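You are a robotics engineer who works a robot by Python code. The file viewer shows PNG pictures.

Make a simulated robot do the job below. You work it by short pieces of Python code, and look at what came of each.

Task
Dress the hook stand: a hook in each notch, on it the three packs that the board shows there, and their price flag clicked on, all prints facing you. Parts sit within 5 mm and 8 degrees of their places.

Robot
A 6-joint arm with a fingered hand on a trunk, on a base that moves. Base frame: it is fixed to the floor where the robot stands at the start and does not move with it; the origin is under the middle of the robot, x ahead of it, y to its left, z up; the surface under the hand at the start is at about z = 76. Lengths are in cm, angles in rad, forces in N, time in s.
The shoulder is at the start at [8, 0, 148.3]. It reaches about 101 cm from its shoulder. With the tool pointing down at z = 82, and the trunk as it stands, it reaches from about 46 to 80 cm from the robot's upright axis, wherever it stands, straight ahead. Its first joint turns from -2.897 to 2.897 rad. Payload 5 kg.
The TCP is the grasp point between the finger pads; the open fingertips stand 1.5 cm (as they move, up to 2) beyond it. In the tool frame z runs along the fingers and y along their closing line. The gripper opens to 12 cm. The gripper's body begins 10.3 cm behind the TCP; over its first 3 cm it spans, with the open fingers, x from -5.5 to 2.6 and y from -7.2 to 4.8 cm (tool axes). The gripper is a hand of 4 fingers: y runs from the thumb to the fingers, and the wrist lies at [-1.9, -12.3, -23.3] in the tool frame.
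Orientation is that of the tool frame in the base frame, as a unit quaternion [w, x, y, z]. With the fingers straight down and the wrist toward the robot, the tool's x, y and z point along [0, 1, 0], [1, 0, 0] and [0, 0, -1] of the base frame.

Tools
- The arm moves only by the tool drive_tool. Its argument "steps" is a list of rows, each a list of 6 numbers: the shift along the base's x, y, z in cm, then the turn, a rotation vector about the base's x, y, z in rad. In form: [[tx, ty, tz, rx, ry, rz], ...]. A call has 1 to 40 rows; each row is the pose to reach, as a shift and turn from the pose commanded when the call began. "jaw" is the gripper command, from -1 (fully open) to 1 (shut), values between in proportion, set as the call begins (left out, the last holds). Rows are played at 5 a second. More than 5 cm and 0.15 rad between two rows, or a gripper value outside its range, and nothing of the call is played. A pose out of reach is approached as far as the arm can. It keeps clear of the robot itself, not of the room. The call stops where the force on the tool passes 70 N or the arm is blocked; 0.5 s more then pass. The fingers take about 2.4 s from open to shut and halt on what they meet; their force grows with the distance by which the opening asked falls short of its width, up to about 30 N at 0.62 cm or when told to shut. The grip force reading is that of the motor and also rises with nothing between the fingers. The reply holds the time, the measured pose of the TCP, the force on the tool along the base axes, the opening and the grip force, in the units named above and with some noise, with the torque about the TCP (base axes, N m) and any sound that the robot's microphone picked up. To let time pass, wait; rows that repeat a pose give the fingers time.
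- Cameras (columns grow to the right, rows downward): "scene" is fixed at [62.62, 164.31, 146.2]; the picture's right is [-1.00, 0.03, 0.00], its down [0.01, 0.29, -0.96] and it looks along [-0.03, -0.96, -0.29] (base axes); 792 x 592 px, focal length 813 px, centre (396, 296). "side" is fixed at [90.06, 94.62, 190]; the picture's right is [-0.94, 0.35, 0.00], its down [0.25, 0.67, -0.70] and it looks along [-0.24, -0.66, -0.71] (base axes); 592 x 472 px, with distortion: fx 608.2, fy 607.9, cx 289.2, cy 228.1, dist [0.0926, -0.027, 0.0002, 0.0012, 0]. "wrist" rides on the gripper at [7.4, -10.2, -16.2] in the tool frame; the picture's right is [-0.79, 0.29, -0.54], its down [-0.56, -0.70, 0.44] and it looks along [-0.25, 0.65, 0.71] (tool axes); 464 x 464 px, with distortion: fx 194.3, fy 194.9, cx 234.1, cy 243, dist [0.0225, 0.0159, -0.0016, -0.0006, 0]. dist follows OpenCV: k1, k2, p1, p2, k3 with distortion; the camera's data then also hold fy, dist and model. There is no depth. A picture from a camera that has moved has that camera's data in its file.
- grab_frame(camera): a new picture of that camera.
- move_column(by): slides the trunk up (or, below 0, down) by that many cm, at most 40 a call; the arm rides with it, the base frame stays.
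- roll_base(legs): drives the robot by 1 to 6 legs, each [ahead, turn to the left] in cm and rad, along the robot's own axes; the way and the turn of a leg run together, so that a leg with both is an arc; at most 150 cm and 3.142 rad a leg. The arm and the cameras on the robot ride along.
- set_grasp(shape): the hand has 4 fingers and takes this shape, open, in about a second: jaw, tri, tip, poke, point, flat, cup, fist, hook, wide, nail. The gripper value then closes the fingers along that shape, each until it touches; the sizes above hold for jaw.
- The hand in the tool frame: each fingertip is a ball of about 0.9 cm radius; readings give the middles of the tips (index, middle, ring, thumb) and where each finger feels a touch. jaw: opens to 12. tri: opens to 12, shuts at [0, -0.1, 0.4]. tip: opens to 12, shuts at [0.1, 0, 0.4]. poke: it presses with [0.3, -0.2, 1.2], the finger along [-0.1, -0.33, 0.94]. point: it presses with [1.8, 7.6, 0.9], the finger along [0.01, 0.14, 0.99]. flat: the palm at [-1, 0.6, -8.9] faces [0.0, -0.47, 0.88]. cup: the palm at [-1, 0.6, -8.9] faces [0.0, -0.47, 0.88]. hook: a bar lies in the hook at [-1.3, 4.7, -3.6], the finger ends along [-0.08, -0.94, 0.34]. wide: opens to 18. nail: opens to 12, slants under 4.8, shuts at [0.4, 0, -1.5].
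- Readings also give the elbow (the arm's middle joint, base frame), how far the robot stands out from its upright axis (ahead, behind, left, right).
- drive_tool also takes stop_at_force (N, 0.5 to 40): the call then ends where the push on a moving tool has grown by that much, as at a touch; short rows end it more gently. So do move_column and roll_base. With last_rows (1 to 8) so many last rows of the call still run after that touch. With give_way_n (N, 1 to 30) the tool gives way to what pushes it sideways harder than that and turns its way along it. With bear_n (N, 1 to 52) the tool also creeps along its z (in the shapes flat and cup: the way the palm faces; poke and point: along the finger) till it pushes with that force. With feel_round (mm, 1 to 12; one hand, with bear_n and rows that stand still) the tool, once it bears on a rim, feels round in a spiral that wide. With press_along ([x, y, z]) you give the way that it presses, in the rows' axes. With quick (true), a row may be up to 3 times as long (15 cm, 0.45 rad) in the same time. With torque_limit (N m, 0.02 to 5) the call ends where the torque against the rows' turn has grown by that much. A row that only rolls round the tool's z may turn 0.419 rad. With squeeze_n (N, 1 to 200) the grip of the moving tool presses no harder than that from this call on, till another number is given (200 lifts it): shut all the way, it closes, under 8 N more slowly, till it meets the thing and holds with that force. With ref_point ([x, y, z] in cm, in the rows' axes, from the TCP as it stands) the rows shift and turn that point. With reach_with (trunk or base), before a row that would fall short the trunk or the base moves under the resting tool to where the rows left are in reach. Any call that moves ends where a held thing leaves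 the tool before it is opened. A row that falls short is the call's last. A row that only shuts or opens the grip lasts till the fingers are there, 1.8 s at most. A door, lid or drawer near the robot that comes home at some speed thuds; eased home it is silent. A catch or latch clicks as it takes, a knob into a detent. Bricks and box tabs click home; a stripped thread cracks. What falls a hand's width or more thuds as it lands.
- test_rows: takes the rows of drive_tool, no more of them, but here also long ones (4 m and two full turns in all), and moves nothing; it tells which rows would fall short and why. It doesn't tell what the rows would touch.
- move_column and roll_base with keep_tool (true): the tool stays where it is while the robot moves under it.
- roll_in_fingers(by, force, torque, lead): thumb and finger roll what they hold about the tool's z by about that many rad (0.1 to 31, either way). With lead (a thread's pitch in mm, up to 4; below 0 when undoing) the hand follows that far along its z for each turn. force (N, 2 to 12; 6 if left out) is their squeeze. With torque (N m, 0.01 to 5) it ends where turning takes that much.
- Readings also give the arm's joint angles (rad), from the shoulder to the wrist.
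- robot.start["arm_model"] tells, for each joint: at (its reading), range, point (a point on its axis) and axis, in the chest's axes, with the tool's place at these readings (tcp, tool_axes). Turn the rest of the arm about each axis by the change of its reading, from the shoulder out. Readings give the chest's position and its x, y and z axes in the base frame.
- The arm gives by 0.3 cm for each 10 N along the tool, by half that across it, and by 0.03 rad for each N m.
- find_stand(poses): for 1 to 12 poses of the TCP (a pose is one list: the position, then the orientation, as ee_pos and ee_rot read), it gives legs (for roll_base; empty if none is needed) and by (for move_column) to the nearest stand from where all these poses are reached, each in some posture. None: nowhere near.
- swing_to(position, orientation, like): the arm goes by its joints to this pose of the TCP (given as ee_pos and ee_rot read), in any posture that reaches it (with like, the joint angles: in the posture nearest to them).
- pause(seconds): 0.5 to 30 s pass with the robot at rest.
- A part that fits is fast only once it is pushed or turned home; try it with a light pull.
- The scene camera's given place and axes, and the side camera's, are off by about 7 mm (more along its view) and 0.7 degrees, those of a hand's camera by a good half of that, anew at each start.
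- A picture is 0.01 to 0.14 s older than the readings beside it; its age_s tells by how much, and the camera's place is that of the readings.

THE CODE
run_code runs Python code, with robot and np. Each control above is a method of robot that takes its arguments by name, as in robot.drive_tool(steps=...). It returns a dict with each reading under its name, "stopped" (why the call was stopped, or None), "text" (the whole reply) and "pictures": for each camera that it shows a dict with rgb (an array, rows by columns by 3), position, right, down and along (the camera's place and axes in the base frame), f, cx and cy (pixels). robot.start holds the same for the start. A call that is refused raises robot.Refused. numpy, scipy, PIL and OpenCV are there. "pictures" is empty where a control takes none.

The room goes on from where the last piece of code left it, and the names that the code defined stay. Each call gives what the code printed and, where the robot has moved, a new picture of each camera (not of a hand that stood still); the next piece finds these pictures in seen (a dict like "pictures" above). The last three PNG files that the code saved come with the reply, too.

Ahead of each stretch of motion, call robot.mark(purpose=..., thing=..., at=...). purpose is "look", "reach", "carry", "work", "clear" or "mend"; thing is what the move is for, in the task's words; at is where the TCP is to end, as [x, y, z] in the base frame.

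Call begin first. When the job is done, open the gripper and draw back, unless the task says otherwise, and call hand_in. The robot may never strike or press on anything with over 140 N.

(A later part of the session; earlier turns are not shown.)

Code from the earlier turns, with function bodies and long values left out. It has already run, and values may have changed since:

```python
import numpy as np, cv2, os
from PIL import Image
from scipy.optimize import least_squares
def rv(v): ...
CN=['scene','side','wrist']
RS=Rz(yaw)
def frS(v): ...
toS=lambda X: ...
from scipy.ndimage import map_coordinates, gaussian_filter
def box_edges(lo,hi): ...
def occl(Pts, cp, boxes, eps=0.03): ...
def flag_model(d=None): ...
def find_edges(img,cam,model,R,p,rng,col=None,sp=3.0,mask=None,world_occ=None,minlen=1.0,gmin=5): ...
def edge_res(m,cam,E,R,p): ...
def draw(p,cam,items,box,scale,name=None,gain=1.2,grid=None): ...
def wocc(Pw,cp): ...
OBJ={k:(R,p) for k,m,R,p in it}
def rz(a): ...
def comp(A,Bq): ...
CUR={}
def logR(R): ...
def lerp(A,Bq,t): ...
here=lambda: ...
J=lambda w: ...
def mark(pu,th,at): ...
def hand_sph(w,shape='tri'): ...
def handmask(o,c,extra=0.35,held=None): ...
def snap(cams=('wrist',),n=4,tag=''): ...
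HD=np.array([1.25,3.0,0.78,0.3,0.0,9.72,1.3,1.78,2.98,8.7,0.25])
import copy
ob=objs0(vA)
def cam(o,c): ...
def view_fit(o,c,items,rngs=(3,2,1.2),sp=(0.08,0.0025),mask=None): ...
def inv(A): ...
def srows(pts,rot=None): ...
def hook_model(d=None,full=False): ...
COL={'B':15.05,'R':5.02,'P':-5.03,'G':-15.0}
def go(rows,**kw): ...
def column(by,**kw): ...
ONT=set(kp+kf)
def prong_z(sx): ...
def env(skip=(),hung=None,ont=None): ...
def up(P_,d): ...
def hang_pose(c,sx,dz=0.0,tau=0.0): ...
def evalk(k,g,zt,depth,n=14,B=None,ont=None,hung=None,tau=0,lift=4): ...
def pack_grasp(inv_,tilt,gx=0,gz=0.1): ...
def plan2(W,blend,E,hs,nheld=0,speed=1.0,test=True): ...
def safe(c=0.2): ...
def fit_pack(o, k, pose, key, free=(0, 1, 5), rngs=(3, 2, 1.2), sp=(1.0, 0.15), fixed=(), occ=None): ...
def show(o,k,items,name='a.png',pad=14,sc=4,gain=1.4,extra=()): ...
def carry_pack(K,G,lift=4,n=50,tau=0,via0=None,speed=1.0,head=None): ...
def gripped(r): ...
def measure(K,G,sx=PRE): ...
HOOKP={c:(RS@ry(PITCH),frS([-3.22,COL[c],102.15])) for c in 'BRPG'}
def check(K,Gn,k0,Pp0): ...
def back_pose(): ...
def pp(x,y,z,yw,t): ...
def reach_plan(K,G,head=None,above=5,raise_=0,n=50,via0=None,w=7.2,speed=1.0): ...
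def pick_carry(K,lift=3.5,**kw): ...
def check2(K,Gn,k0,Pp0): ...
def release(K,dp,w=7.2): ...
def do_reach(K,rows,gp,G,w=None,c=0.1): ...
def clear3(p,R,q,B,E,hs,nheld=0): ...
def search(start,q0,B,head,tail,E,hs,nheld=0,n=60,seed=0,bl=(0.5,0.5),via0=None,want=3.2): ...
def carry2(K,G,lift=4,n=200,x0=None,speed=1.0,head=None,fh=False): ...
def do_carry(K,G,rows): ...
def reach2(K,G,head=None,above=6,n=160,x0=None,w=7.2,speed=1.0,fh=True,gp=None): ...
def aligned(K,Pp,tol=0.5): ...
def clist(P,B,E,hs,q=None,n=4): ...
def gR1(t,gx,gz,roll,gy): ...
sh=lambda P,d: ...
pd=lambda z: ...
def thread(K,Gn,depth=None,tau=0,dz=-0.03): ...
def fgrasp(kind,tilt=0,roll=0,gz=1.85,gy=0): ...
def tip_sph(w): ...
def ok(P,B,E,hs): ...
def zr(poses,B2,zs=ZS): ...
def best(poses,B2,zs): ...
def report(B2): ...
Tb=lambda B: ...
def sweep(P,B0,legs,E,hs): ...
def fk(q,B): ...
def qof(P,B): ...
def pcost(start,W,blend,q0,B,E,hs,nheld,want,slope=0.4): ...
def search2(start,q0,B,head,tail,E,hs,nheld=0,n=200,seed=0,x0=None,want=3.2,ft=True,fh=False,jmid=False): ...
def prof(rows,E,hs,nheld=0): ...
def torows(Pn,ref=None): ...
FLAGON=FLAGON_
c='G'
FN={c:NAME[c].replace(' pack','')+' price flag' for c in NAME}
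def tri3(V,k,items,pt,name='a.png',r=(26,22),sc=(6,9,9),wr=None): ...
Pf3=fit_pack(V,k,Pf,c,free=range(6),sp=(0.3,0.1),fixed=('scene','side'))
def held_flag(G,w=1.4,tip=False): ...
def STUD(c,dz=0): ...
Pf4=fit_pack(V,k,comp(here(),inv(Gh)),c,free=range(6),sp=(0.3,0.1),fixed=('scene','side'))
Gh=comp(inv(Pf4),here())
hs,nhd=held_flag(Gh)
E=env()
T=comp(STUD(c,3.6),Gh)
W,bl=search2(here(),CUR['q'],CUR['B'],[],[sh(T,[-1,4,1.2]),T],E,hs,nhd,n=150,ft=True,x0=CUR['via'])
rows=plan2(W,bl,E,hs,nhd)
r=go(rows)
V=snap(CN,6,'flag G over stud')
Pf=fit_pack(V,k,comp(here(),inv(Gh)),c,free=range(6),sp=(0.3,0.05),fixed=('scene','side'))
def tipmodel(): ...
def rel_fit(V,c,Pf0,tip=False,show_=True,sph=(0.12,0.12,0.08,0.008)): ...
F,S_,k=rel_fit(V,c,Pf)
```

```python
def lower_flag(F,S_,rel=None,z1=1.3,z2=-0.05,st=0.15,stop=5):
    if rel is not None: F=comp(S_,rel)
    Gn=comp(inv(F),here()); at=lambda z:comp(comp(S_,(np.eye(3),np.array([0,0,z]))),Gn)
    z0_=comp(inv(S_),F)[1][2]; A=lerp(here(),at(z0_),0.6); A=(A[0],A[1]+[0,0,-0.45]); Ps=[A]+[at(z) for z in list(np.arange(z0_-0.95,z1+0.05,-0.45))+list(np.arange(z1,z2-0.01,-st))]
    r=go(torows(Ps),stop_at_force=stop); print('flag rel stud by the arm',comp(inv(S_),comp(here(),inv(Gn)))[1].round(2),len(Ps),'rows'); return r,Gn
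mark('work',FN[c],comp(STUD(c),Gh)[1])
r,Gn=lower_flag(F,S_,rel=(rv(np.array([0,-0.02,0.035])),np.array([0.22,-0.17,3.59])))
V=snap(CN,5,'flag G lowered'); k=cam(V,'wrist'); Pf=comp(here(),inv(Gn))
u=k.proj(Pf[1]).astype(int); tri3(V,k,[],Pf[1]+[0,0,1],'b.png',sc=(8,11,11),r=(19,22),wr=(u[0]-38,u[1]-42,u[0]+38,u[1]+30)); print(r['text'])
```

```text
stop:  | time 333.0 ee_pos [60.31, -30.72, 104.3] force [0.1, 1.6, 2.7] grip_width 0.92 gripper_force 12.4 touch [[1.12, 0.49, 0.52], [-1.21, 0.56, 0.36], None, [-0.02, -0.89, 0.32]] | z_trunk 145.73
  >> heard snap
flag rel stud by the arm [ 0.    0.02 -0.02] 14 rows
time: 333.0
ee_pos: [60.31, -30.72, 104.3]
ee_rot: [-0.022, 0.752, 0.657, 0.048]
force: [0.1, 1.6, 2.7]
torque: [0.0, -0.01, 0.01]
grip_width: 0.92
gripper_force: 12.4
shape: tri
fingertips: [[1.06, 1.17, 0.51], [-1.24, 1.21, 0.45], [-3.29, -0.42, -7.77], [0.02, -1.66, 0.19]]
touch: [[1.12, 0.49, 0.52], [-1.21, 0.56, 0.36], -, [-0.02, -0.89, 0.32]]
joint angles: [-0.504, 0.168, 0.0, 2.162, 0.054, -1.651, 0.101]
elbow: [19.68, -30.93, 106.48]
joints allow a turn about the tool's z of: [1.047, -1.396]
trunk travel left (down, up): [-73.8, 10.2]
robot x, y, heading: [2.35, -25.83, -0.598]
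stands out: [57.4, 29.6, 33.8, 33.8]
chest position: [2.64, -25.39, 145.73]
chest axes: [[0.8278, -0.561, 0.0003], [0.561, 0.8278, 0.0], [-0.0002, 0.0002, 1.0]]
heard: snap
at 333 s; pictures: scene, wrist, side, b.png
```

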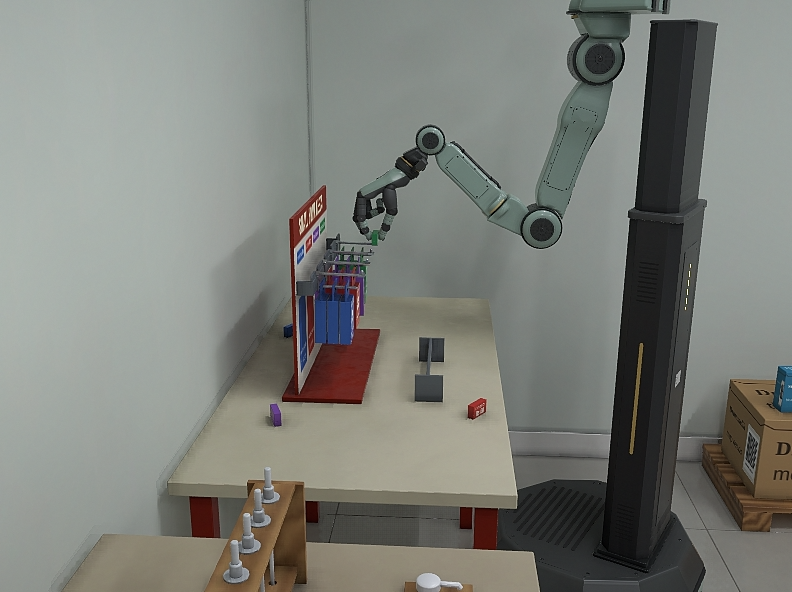

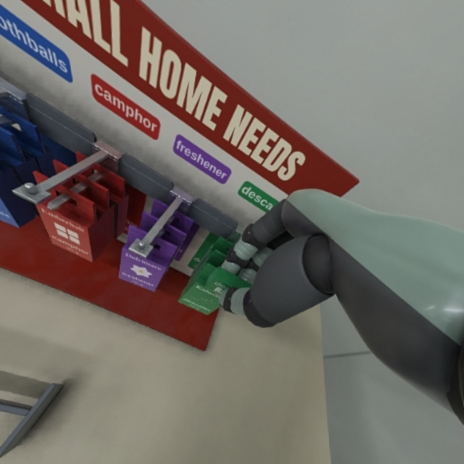

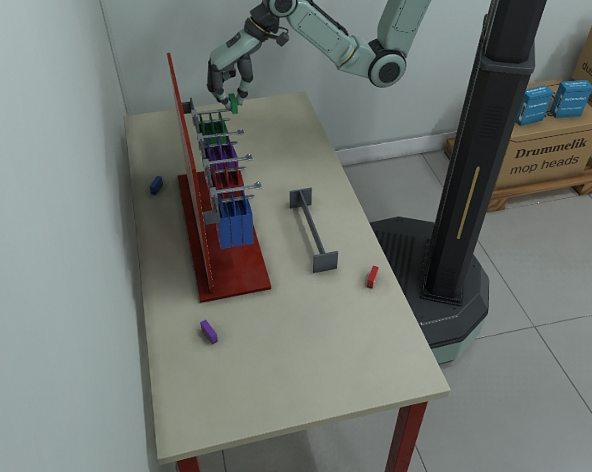

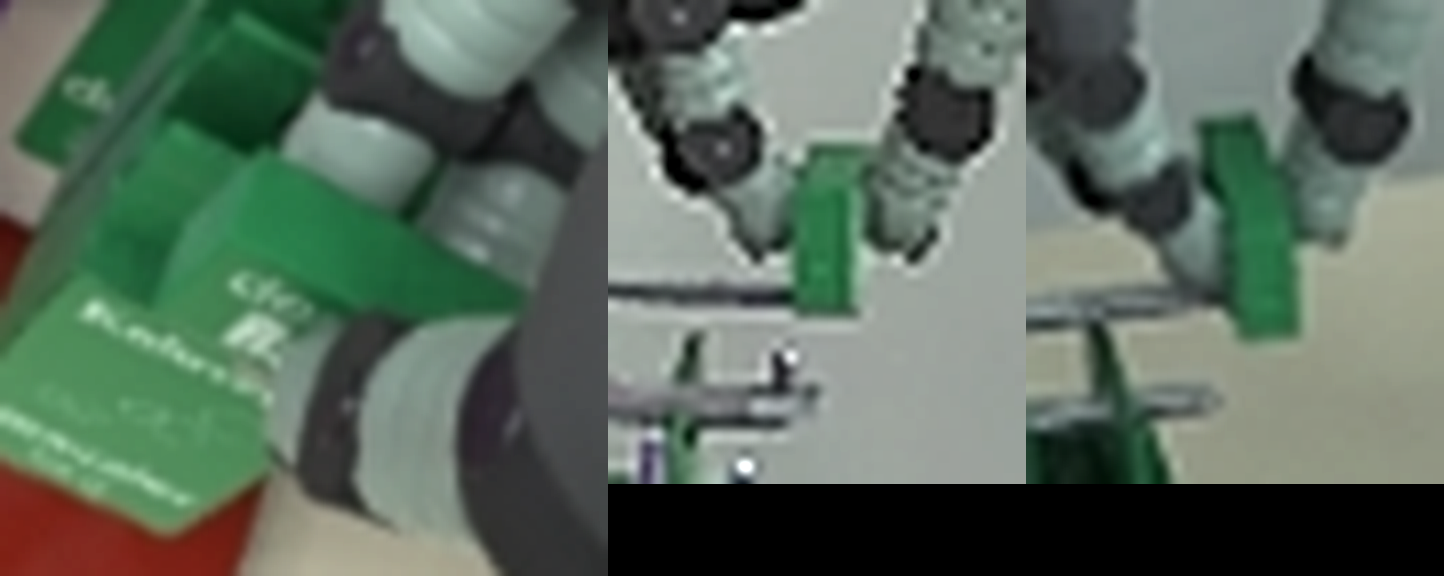

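```python
def armz(V,c,sxs=(-7.5,-8.5,-9.5,-10.3)):
    # height of the hook's upper arm in the scene picture, as a shift against a reference picture
    k=cam(V,'scene'); out=[]
    for sx in sxs:
        zs=np.arange(101.0,103.01,0.02); P=np.array([frS([sx+d,COL[c],z]) for z in zs for d in (-.3,0,.3)]); u=k.proj(P)
        out.append(np.stack([map_coordinates(V['scene']['rgb'][...,i].astype(float),[u[:,1],u[:,0]],order=1) for i in range(3)],-1).reshape(len(zs),3,3).mean(1))
    return np.array(out)
def zshift(A,Bq):
    res=[]
    for a,b in zip(A,Bq):
        cs=[((a[25:-25]-b[25+s:len(b)-25+s])**2).mean() for s in range(-24,25)]; res.append((np.argmin(cs)-24)*0.02)
    return np.round(res,2)
def pull_check(c,V0,dz=0.32):
    r=go(srows([[0,0,dz*.5],[0,0,dz],[0,0,dz],[0,0,dz],[0,0,dz]]),stop_at_force=6); V1=snap(('scene','side'),5,'pull '+c)
    print('hook arm rose by',zshift(armz(V0,c),armz(V1,c)))
    out=[]
    for W_ in (V0,V1):
        u=cam(W_,'scene').proj(STUD(c,1)[1]).astype(int); out.append(draw(W_['scene'],cam(W_,'scene'),[],(u[0]-45,u[1]-18,u[0]+15,u[1]+18),11,None,1.3))
    Image.fromarray(np.hstack(out)).save('a.png'); return r
r=pull_check(c,V)
```

```text
stop:  | time 334.5 ee_pos [60.5, -30.91, 104.39] force [0.0, 0.2, -1.0] mean force [0.07, 0.4, -0.89] grip_width 0.91 gripper_force 11.3 touch [[1.13, 0.5, 0.55], [-1.13, 0.61, 0.35], None, [-0.02, -0.92, 0.26]] | z_trunk 145.73
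hook arm rose by [0.02 0.04 0.08 0.04]
at 334 s; pictures: scene, wrist, side, a.png
```

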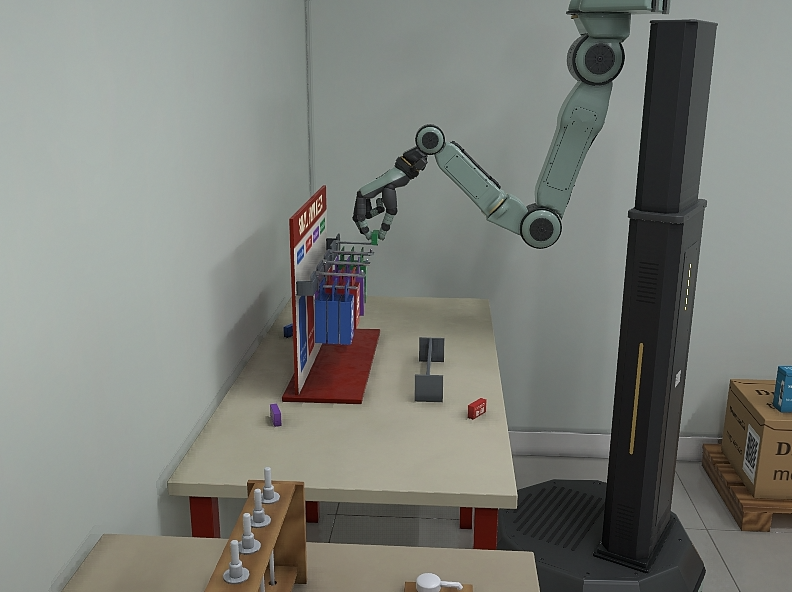

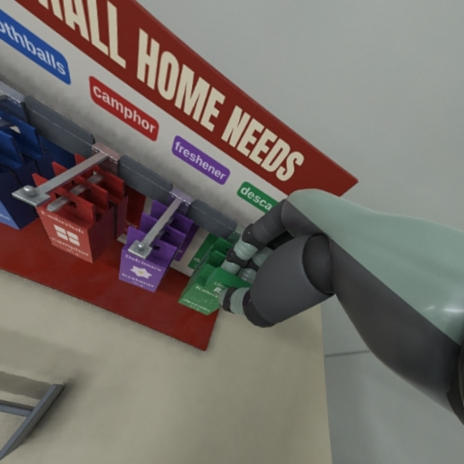

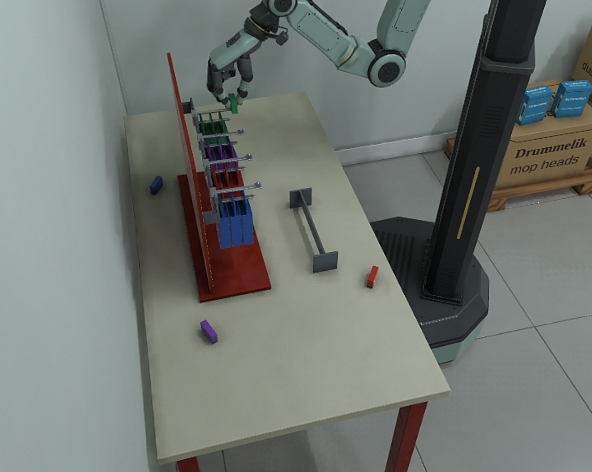

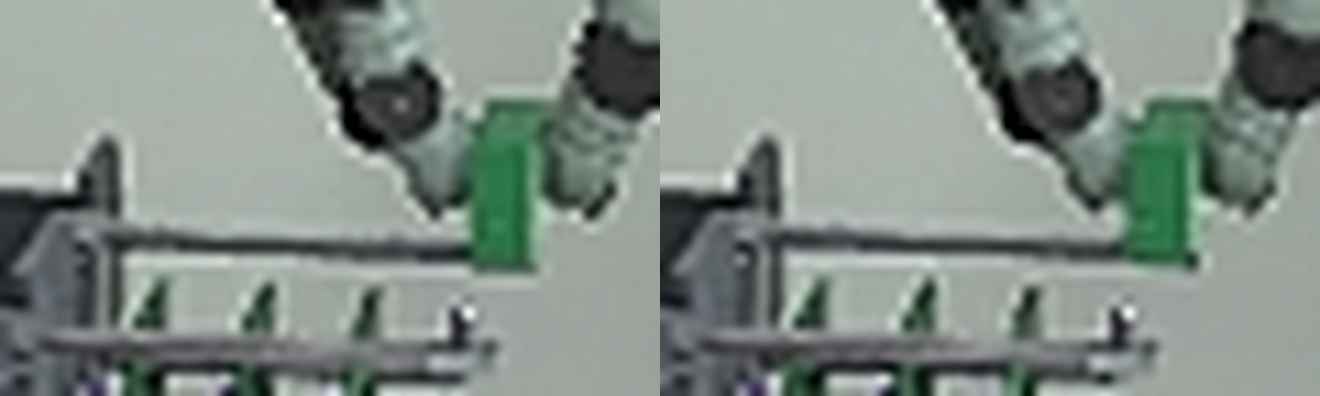

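```python
mark('clear',FN[c],CUR['p']+[0,0,4]); r=go(srows([[0,0,-0.15],[0,0,-0.15]]),jaw=J(3.2)); FLAGON.add(c)
V=snap(CN,5,'flag G on'); k=view_fit(V,'wrist',[ob['S']]); Pf=fit_pack(V,k,STUD(c),c,free=range(6),sp=(0.2,0.08),fixed=('scene','side'))
u=k.proj(Pf[1]).astype(int); tri3(V,k,[(flag_model(),*STUD(c))],Pf[1]+[0,0,1],'b.png',sc=(8,11,11),r=(19,22),wr=(u[0]-38,u[1]-42,u[0]+38,u[1]+30))
c='R'; Gf=fgrasp('t',0.1,0,1.85); gp=comp(OBJ[c],Gf); E=env(); hs=hand_sph(3.2); print(clist(gp,CUR['B'],env(ont=ONT-{c}),hs))
W,bl=search2(here(),CUR['q'],CUR['B'],[up(here(),6)],[up(gp,6),gp],E,hs,n=260,ft=False,fh=True,x0=[-6,-3,3,0,0,0]); rows=plan2(W,bl,E,hs); prof(rows,E,hs)
```

```text
stop:  | time 335.4 ee_pos [60.38, -30.85, 104.26] force [0.3, 0.4, 0.2] grip_width 1.45 gripper_force 0.0 | z_trunk 145.73
view [-0.01   0.045 -0.002  0.002  0.002  0.   ] med 0.15 144
fit G [-0.128  0.087  0.025 -0.041 -0.011  0.023] sd [0.076 0.042 0.083 0.031 0.017 0.035] n [22, 8, 13] med 0.16
table/5 0.80 rackL/7 2.08 rack/7 4.92 plate/7 19.58 q [-1.79  0.35  1.11 -0.64 -1.6   1.96]
cost 0.01 rows 15 [-0.66 -1.13  3.67 -0.12 -0.04 -0.06  0.    0.    0.    0.    0.    0.    0.51  1.28  1.31 -0.04 -0.01  0.02]
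19 rows {'joint': (0.171, 4, 0.64), 'clear': (0.72, 'flagG/15', 0.0), 'mid': 3.2, 'sing': 1.6, 'q': array([-1.79,  0.35,  1.11, -0.64, -1.6 ,  1.96]), 'score': 1.1400000000000001}
[-13 -15 105] flagG/15 0.66 s5.2 | [-13 -15 107] flagG/15 1.62 s5.0 | [-13 -13 109] flagG/5 3.63 s4.9 | [-16  -9 109] flagG/5 3.17 s5.2 | [-18  -6 107] studP/0 3.44 s5.5 | [-20  -3 105] studP/0 3.74 s5.9 | [-22   0 104] studP/6 4.80 s6.2 | [-24   3 102] studR/1 6.21 s6.5 | [-26   6  99] studR/7 7.03 s6.7 | [-28   9  97] studR/7 8.82 s6.8 | [-30  12  95] studR/7 11.13 s6.3 | [-32  15  93] rack/0 9.52 s5.7 | [-33  18  90] rackL/0 7.47 s5.0 | [-35  21  88] rackL/0 4.89 s4.3 | [-36  24  85] rackL/5 4.20 s3.9 | [-37  26  83] fR/15 2.91 s3.9 | [-38  26  80] fR/15 1.26 s4.0 | [-38  26  79] fR/15 0.82 s4.1 | [-38  26  78] table/5 0.80 s4.2
at 336 s; pictures: scene, wrist, side, b.png
```

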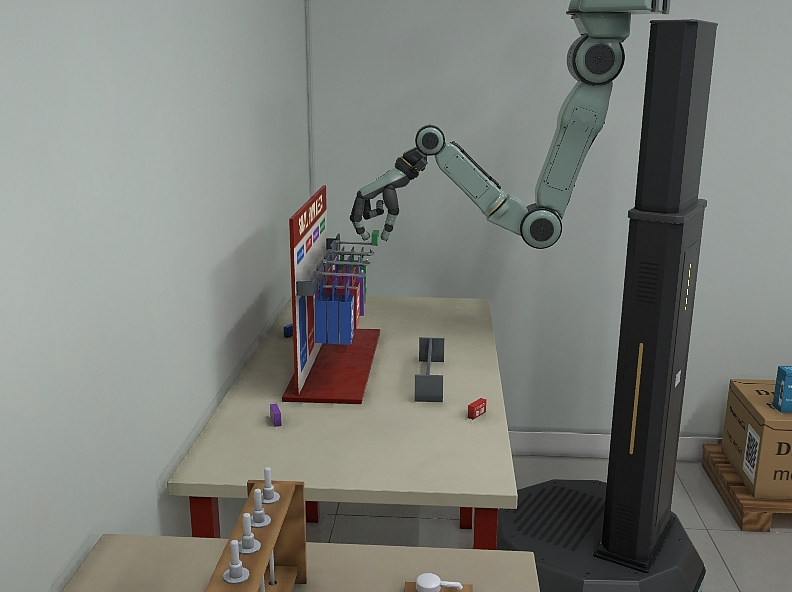

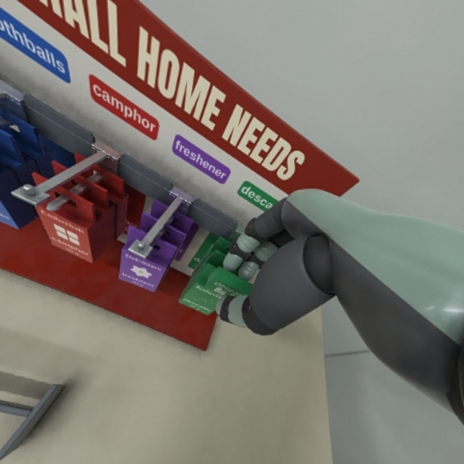

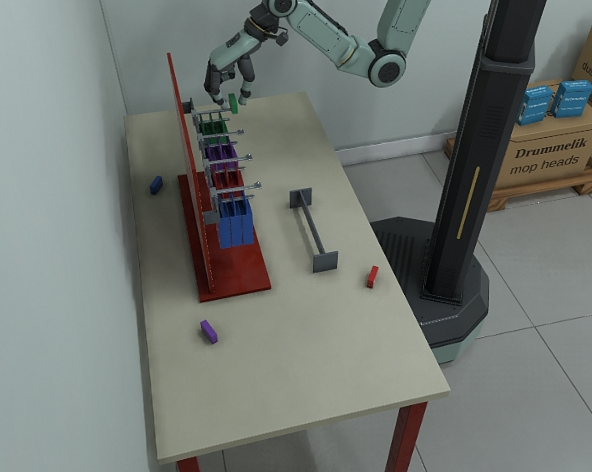

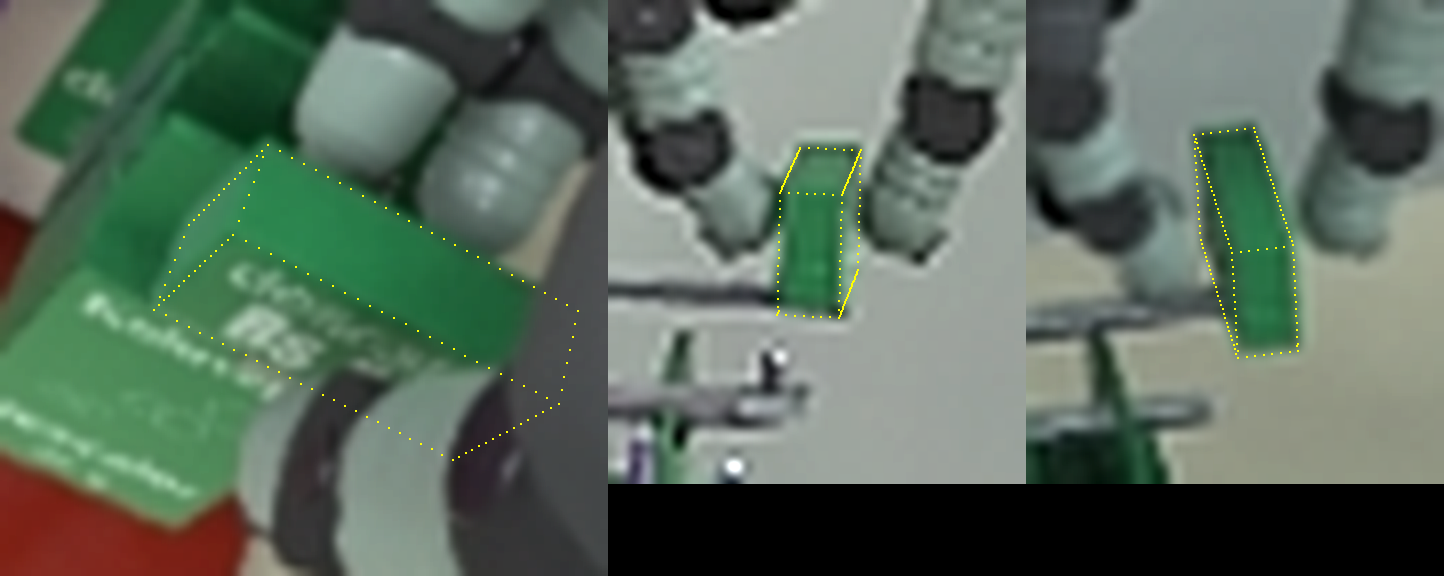

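```python
def at_flag(c):
    V=snap(CN,4,'at flag '+c); k=cam(V,'wrist'); Pf=fit_pack(V,k,OBJ[c],c); tp=CUR['tips']; t=((CUR['p']+tp@CUR['R'].T-Pf[1])@Pf[0]).round(2); print('tips in flag frame',t[[0,1,3]].tolist())
    tri3(V,k,[(flag_model(),*Pf)],Pf[1]+[0,0,1.4]); return Pf,t
safe(0.3); mark('reach',FN[c],gp[1]); r=go(rows); assert not r['stopped']
Pf,t=at_flag(c)
```

```text
stop:  | time 339.9 ee_pos [40.1, 12.84, 78.08] force [0.3, 0.2, -0.5] grip_width 3.16 gripper_force 0.0 | z_trunk 145.73
fit R [ 0.043  0.094  0.     0.     0.    -0.029] sd [0.052 0.02  0.028] n [30] med 0.08
tips in flag frame [[2.48, 1.12, 1.8], [2.49, -1.0, 1.54], [-2.55, -0.12, 1.78]]
at 340 s; pictures: scene, wrist, side, a.png
```

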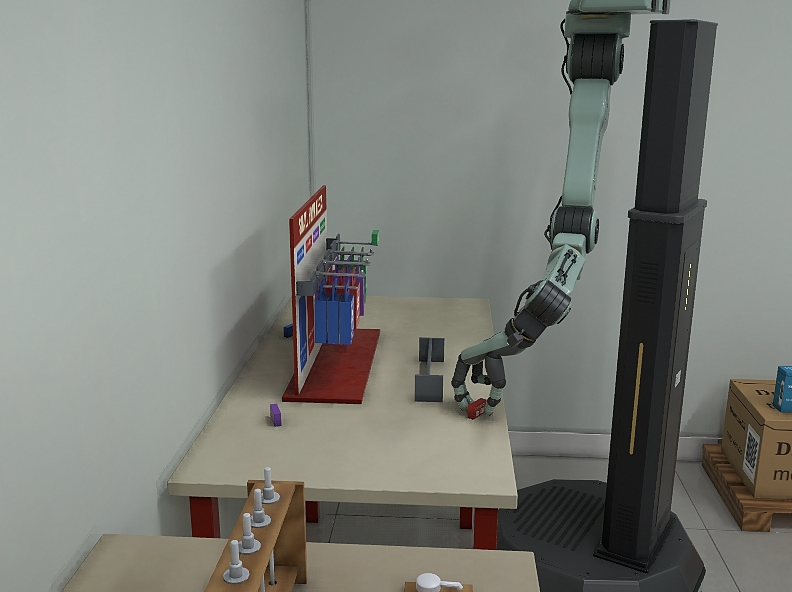

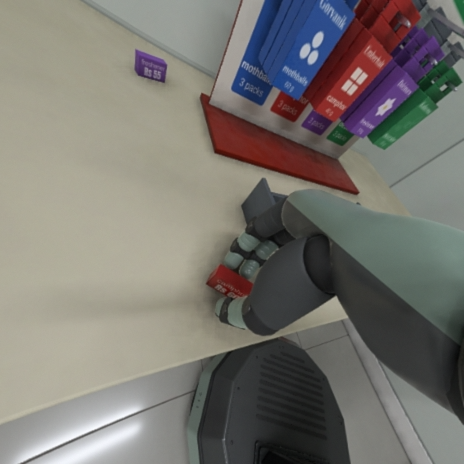

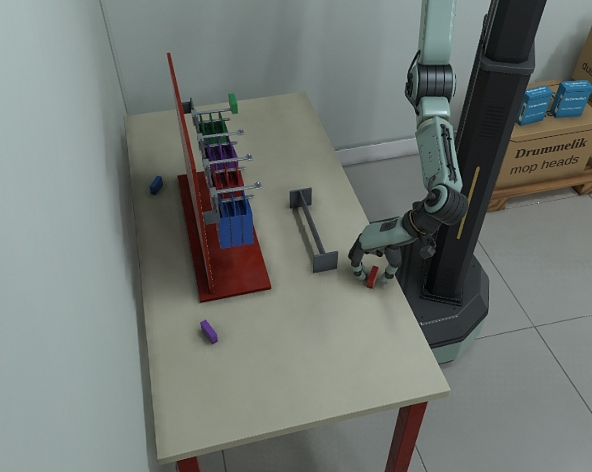

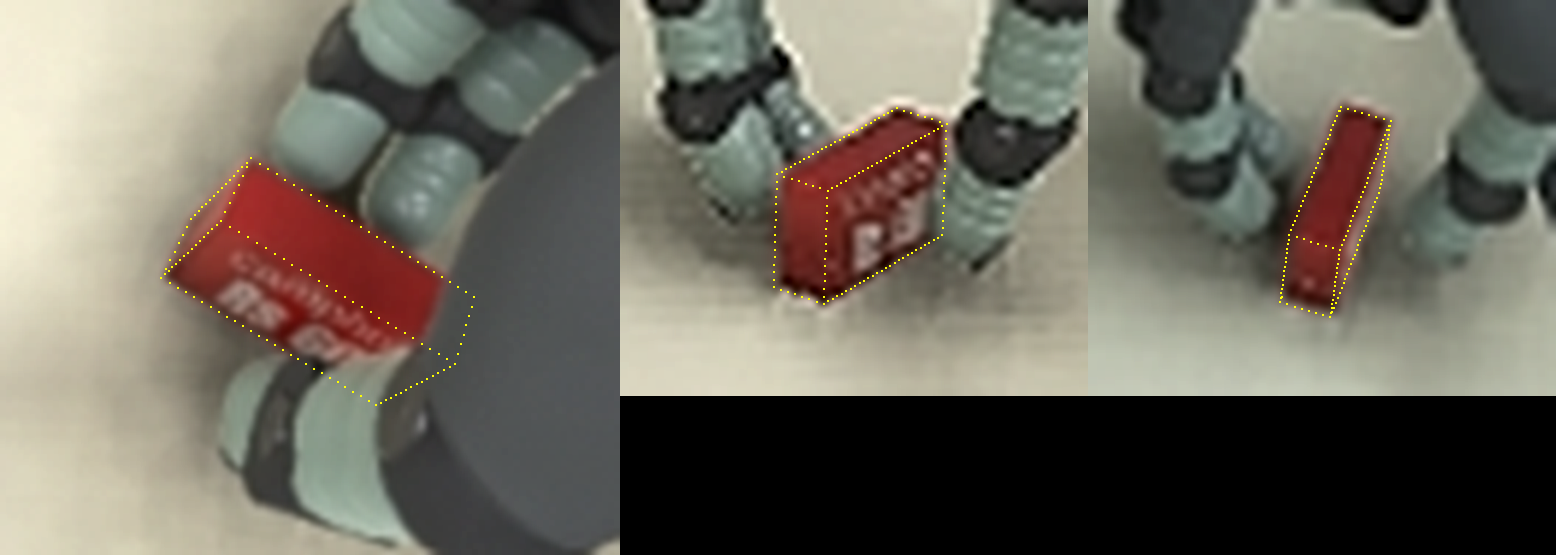

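```python
r=go([[0]*6],jaw=1,squeeze_n=12); assert sum(t is not None for t in r['touch'])==3 and 0.6<r['grip_width']<1.5
V=snap(CN,4,'pinched flag '+c); k=cam(V,'wrist'); Pf3=fit_pack(V,k,Pf,c,free=range(6),sp=(0.3,0.05),fixed=('scene','side'))
tri3(V,k,[(flag_model(),*Pf3)],Pf[1]+[0,0,1.4])
Gh=comp(inv(Pf3),here()); print(Gh[1]); hs,nhd=held_flag(Gh); E=env(ont=ONT-{c}); T=comp(STUD(c,3.6),Gh)
W,bl=search2(here(),CUR['q'],CUR['B'],[up(here(),5)],[sh(T,[-3,2,1.5]),T],E,hs,nhd,n=220,ft=True,x0=[-4,0,4,0,0,0]); rows=plan2(W,bl,E,hs,nhd); prof(rows,E,hs,nhd)
```

```text
stop:  | time 341.6 ee_pos [40.1, 12.83, 78.1] force [0.4, -0.3, -0.1] mean force [0.21, 0.12, 0.16] grip_width 0.92 gripper_force 12.1 touch [[1.23, 0.56, 0.44], [-1.04, 0.62, 0.44], None, [0.02, -0.74, 0.24]] | z_trunk 145.73
fit R [-0.184 -0.012  0.077  0.005 -0.042  0.   ] sd [0.079 0.04  0.101 0.017 0.018 0.028] n [24, 11, 7] med 0.08
[ 0.266 -0.067  2.13 ]
cost 0.01 rows 11 [ 0.74 -1.1   0.47 -0.04 -0.08  0.07 -0.71  0.3  -0.69 -0.03 -0.01  0.04  0.    0.    0.    0.    0.    0.  ]
15 rows {'joint': (0.21, 4, 0.9), 'clear': (1.51, 'table/32', 0.0), 'mid': 3.4, 'sing': 1.6, 'q': array([-0.96,  0.35,  2.03, -0.19, -1.77,  0.38]), 'score': 1.346951095372733}
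[-38  26  79] table/32 0.85 s4.1 | [-37  26  81] table/32 2.85 s4.0 | [-36  25  84] rackL/6 4.09 s3.9 | [-34  23  87] rackL/5 4.36 s4.3 | [-32  21  89] rackL/34 5.65 s5.0 | [-30  19  92] rack/36 8.04 s5.8 | [-27  17  95] studB/7 8.25 s6.6 | [-25  15  98] studB/7 5.70 s7.1 | [-23  13 100] studB/7 4.53 s6.8 | [-21  11 103] studB/1 4.17 s6.3 | [-18   9 106] studR/5 3.45 s5.9 | [-16   7 108] studR/5 3.34 s5.6 | [-14   6 108] studR/34 3.08 s5.5 | [-13   5 108] studR/34 2.67 s5.6 | [-13   5 108] studR/34 2.56 s5.6
at 342 s; pictures: scene, wrist, side, a.png
```

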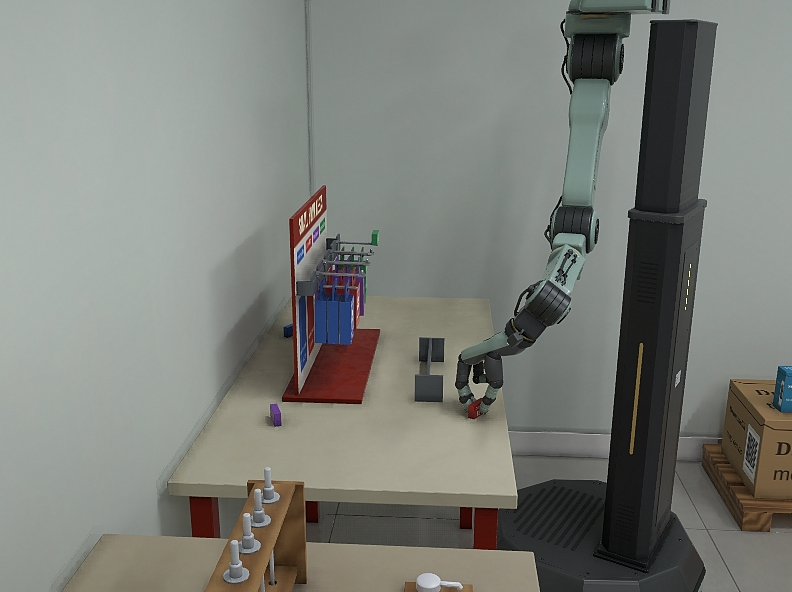

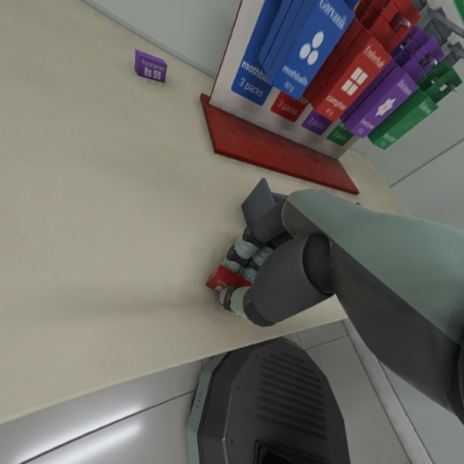

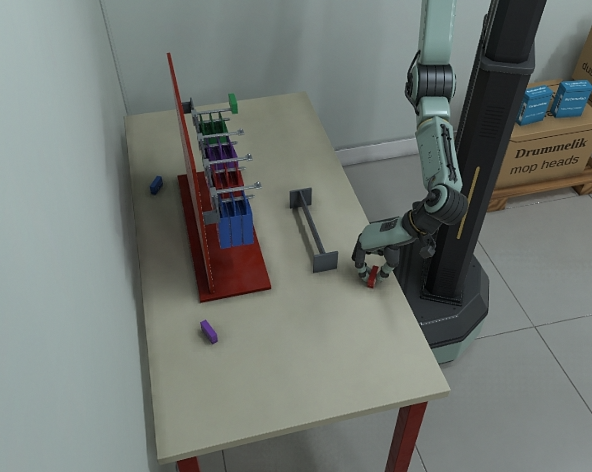

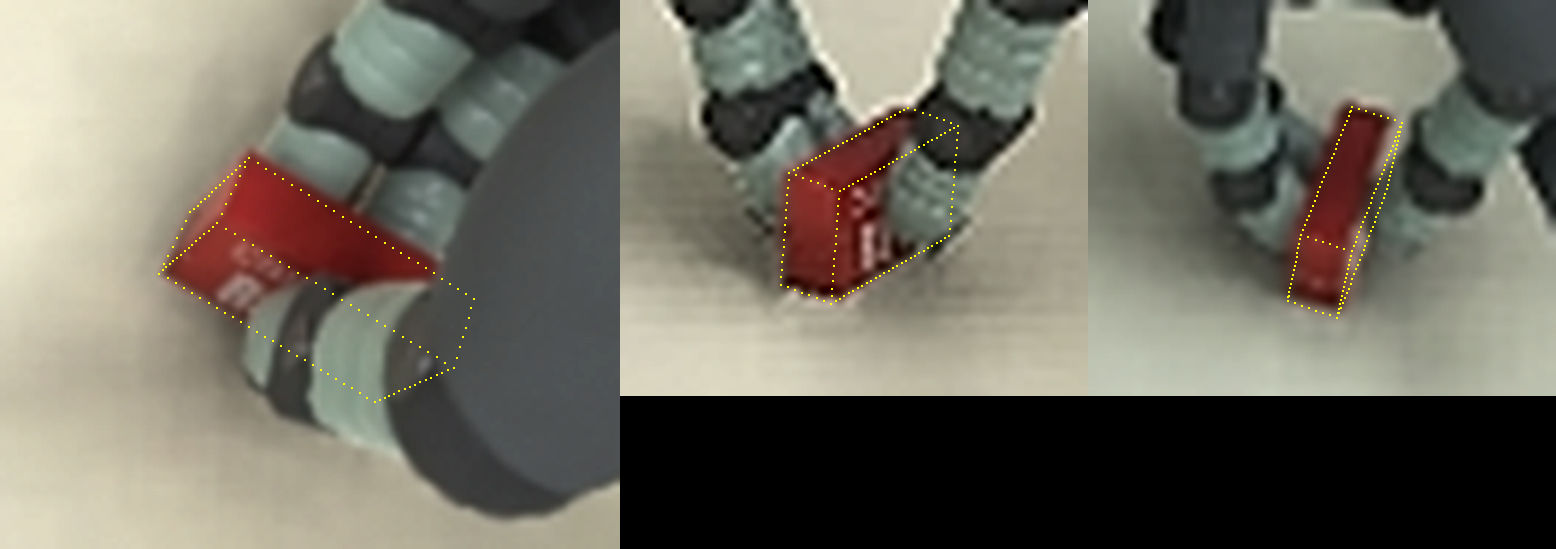

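```python
Gh=comp(inv((Pf[0],Pf[1]+Pf[0]@[-0.05,0,0])),here()); print(Gh[1],Gn[1],logR(Gh[0].T@Gn[0])); GnG=Gn
T=comp(STUD(c,3.6),Gh); W[-1]=T; rows=plan2(W,bl,E,hs,nhd); safe(0.8)
mark('carry',FN[c],comp(STUD(c),Gh)[1]); r=go(rows); assert not r['stopped']; ONT.discard(c)
V=snap(CN,6,'flag over stud '+c); F,S_,k=rel_fit(V,c,comp(here(),inv(Gh)))
u=k.proj(lerp(F,S_,0.5)[1]).astype(int); tri3(V,k,[],lerp(F,S_,0.3)[1],'b.png',sc=(8,11,11),r=(19,22),wr=(u[0]-38,u[1]-42,u[0]+38,u[1]+30))
```

```text
[ 0.042 -0.09   2.217] [ 0.143 -0.108  2.299] [-0.007  0.004  0.068]
15 rows {'joint': (0.222, 4, 0.91), 'clear': (1.51, 'table/32', 0.0), 'mid': 3.4, 'sing': 1.6, 'q': array([-0.97,  0.33,  2.06, -0.2 , -1.73,  0.38]), 'score': 1.352484845408824}
stop:  | time 345.0 ee_pos [62.22, -11.1, 107.8] force [-0.5, 0.5, -0.2] grip_width 0.84 gripper_force 12.1 touch [[1.21, 0.61, 0.3], [-1.1, 0.71, 0.53], None, [-0.01, -0.8, 0.39]] | z_trunk 145.73
flag [-0.097  0.105  0.022  0.014 -0.014  0.064] hook [-0.031 -0.063  0.077 -0.003] cam [-0.032  0.027  0.031  0.     0.    -0.   ] n [38, 5, 25, 36, 1, 47, 18]
REL [-0.025  0.1    3.588] sd [0.098 0.047 0.078] turn [ 0.015 -0.013  0.067]
at 345 s; pictures: scene, wrist, side, a.png, b.png
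```

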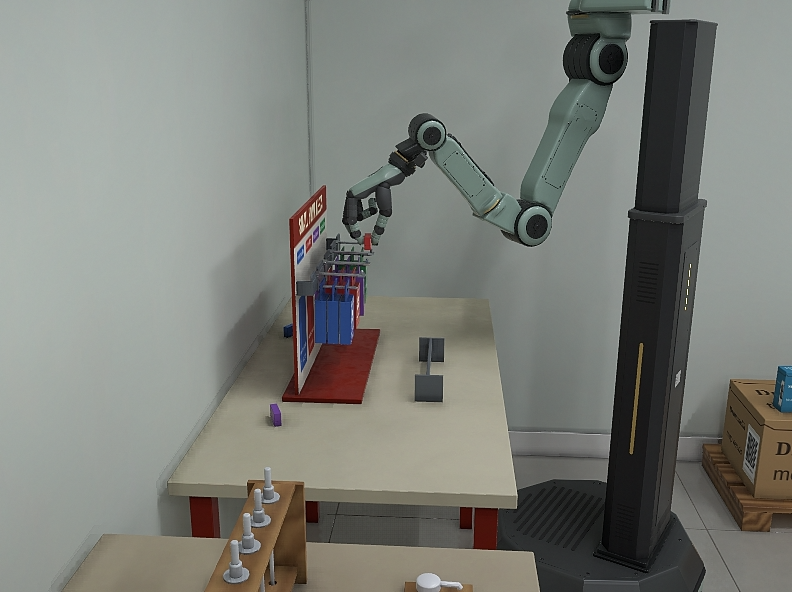

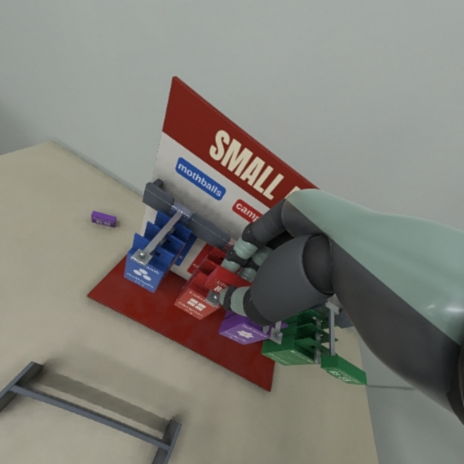

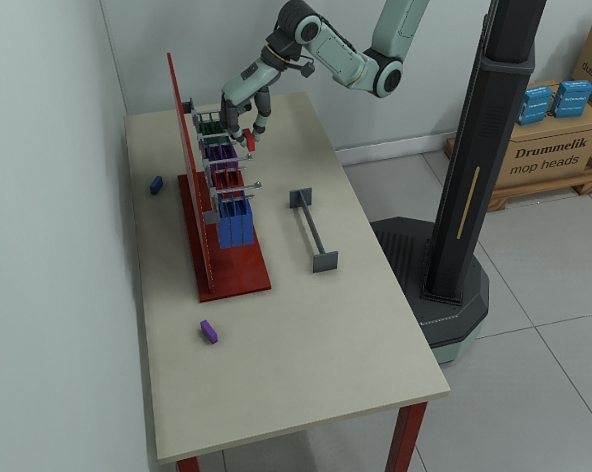

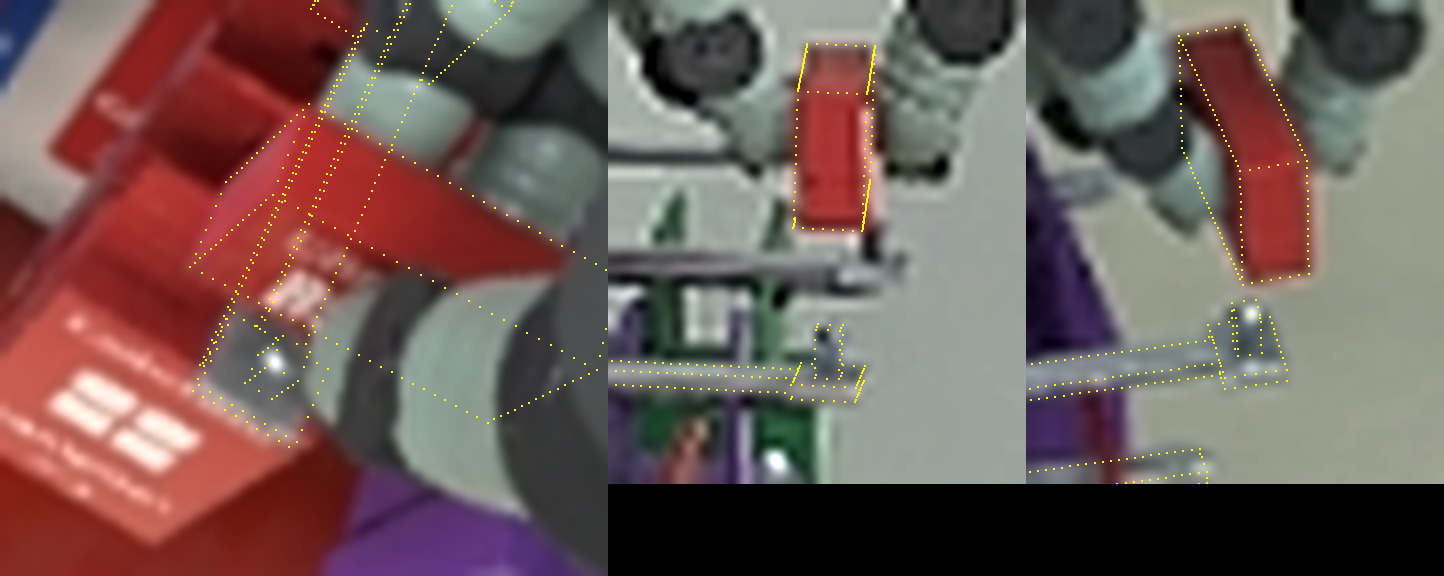

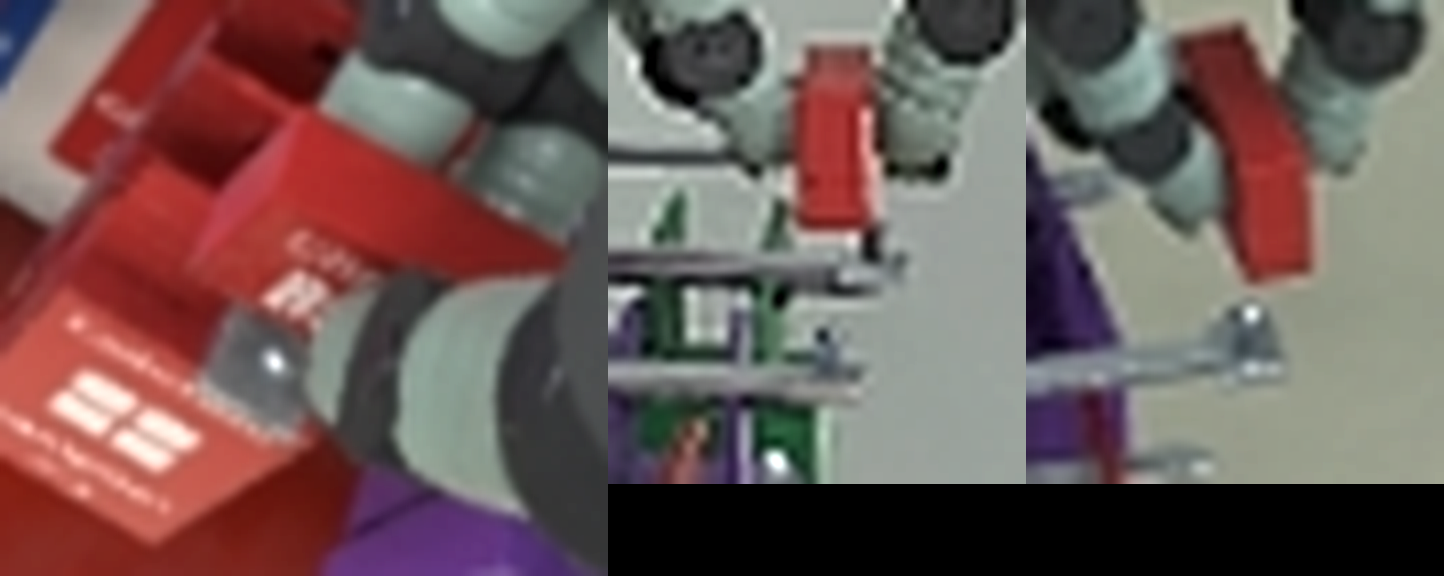

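```python
mark('work',FN[c],comp(STUD(c),Gh)[1])
r,Gn=lower_flag(F,S_,rel=(rv(np.array([0.005,-0.013,0.06])),np.array([-0.06,0.08,3.59])),z2=-0.2)
V=snap(CN,5,'flag lowered '+c); k=cam(V,'wrist'); Pf=comp(here(),inv(Gn))
u=k.proj(Pf[1]).astype(int); tri3(V,k,[(flag_model(),*STUD(c))],Pf[1]+[0,0,1],'b.png',sc=(8,11,11),r=(19,22),wr=(u[0]-38,u[1]-42,u[0]+38,u[1]+30))
```

```text
stop:  | time 348.3 ee_pos [62.42, -11.24, 104.26] force [-2.3, 2.0, 2.3] grip_width 0.84 gripper_force 11.9 touch [[1.23, 0.57, 0.52], [-1.06, 0.66, 0.42], None, [0.05, -0.79, 0.28]] | z_trunk 145.73
  >> heard snap
flag rel stud by the arm [ 0.   -0.02 -0.14] 15 rows
at 348 s; pictures: scene, wrist, side, b.png
```

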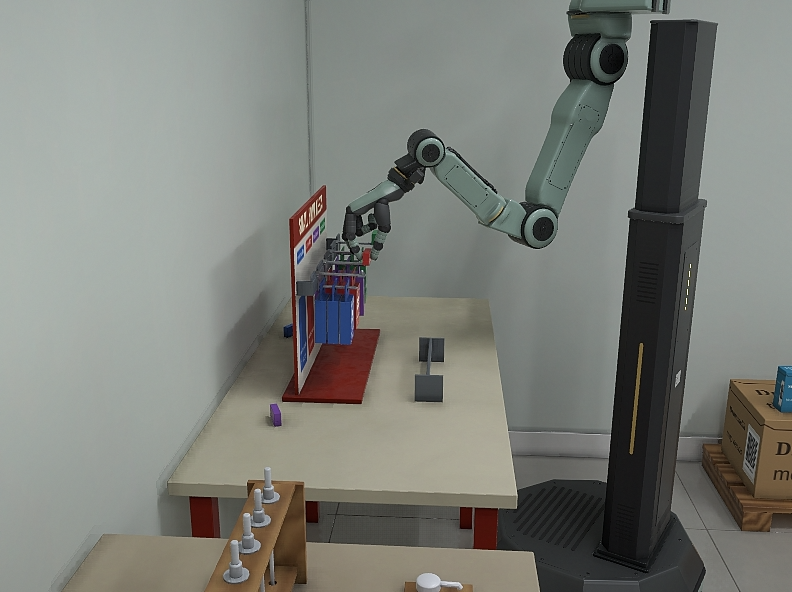

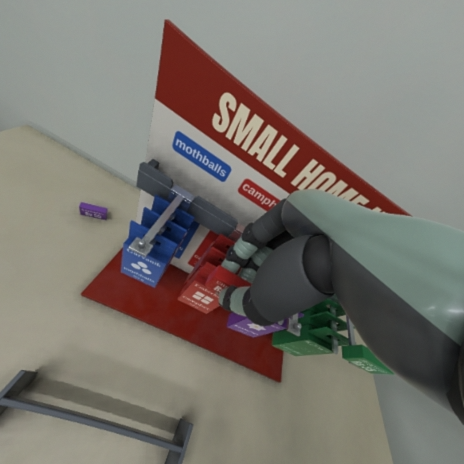

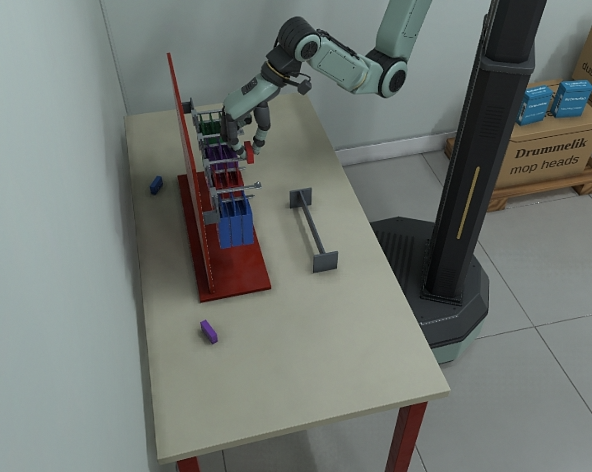

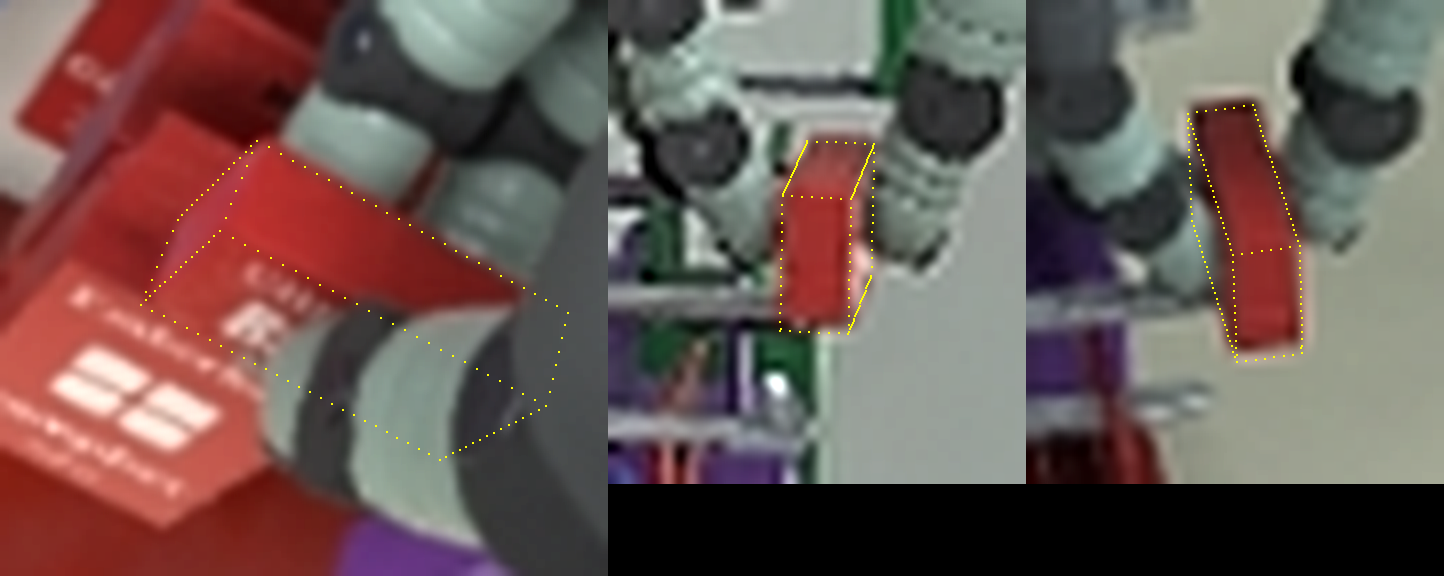

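```python
def pull_check(c,V0,dz=0.36,d=(0,0)):
    r=go(srows([[d[0],d[1],dz*.5]]+[[d[0],d[1],dz]]*4),stop_at_force=6); V1=snap(('scene','side'),5,'pull '+c)
    print('hook arm rose by',zshift(armz(V0,c),armz(V1,c)))
    out=[]
    for W_ in (V0,V1):
        u=cam(W_,'scene').proj(STUD(c,1)[1]).astype(int); out.append(draw(W_['scene'],cam(W_,'scene'),[],(u[0]-45,u[1]-18,u[0]+15,u[1]+18),11,None,1.3))
    Image.fromarray(np.hstack(out)).save('a.png'); return r
r=pull_check(c,V,d=(-0.07,0.06))
```

```text
stop:  | time 349.5 ee_pos [62.4, -10.97, 104.45] force [2.1, -0.8, -1.7] mean force [2.24, -0.16, -0.99] grip_width 0.83 gripper_force 12.3 touch [[1.27, 0.59, 0.46], [-1.06, 0.58, 0.51], None, [0.12, -0.79, 0.25]] | z_trunk 145.93
hook arm rose by [0.04 0.02 0.02 0.06]
at 350 s; pictures: scene, wrist, side, a.png
```

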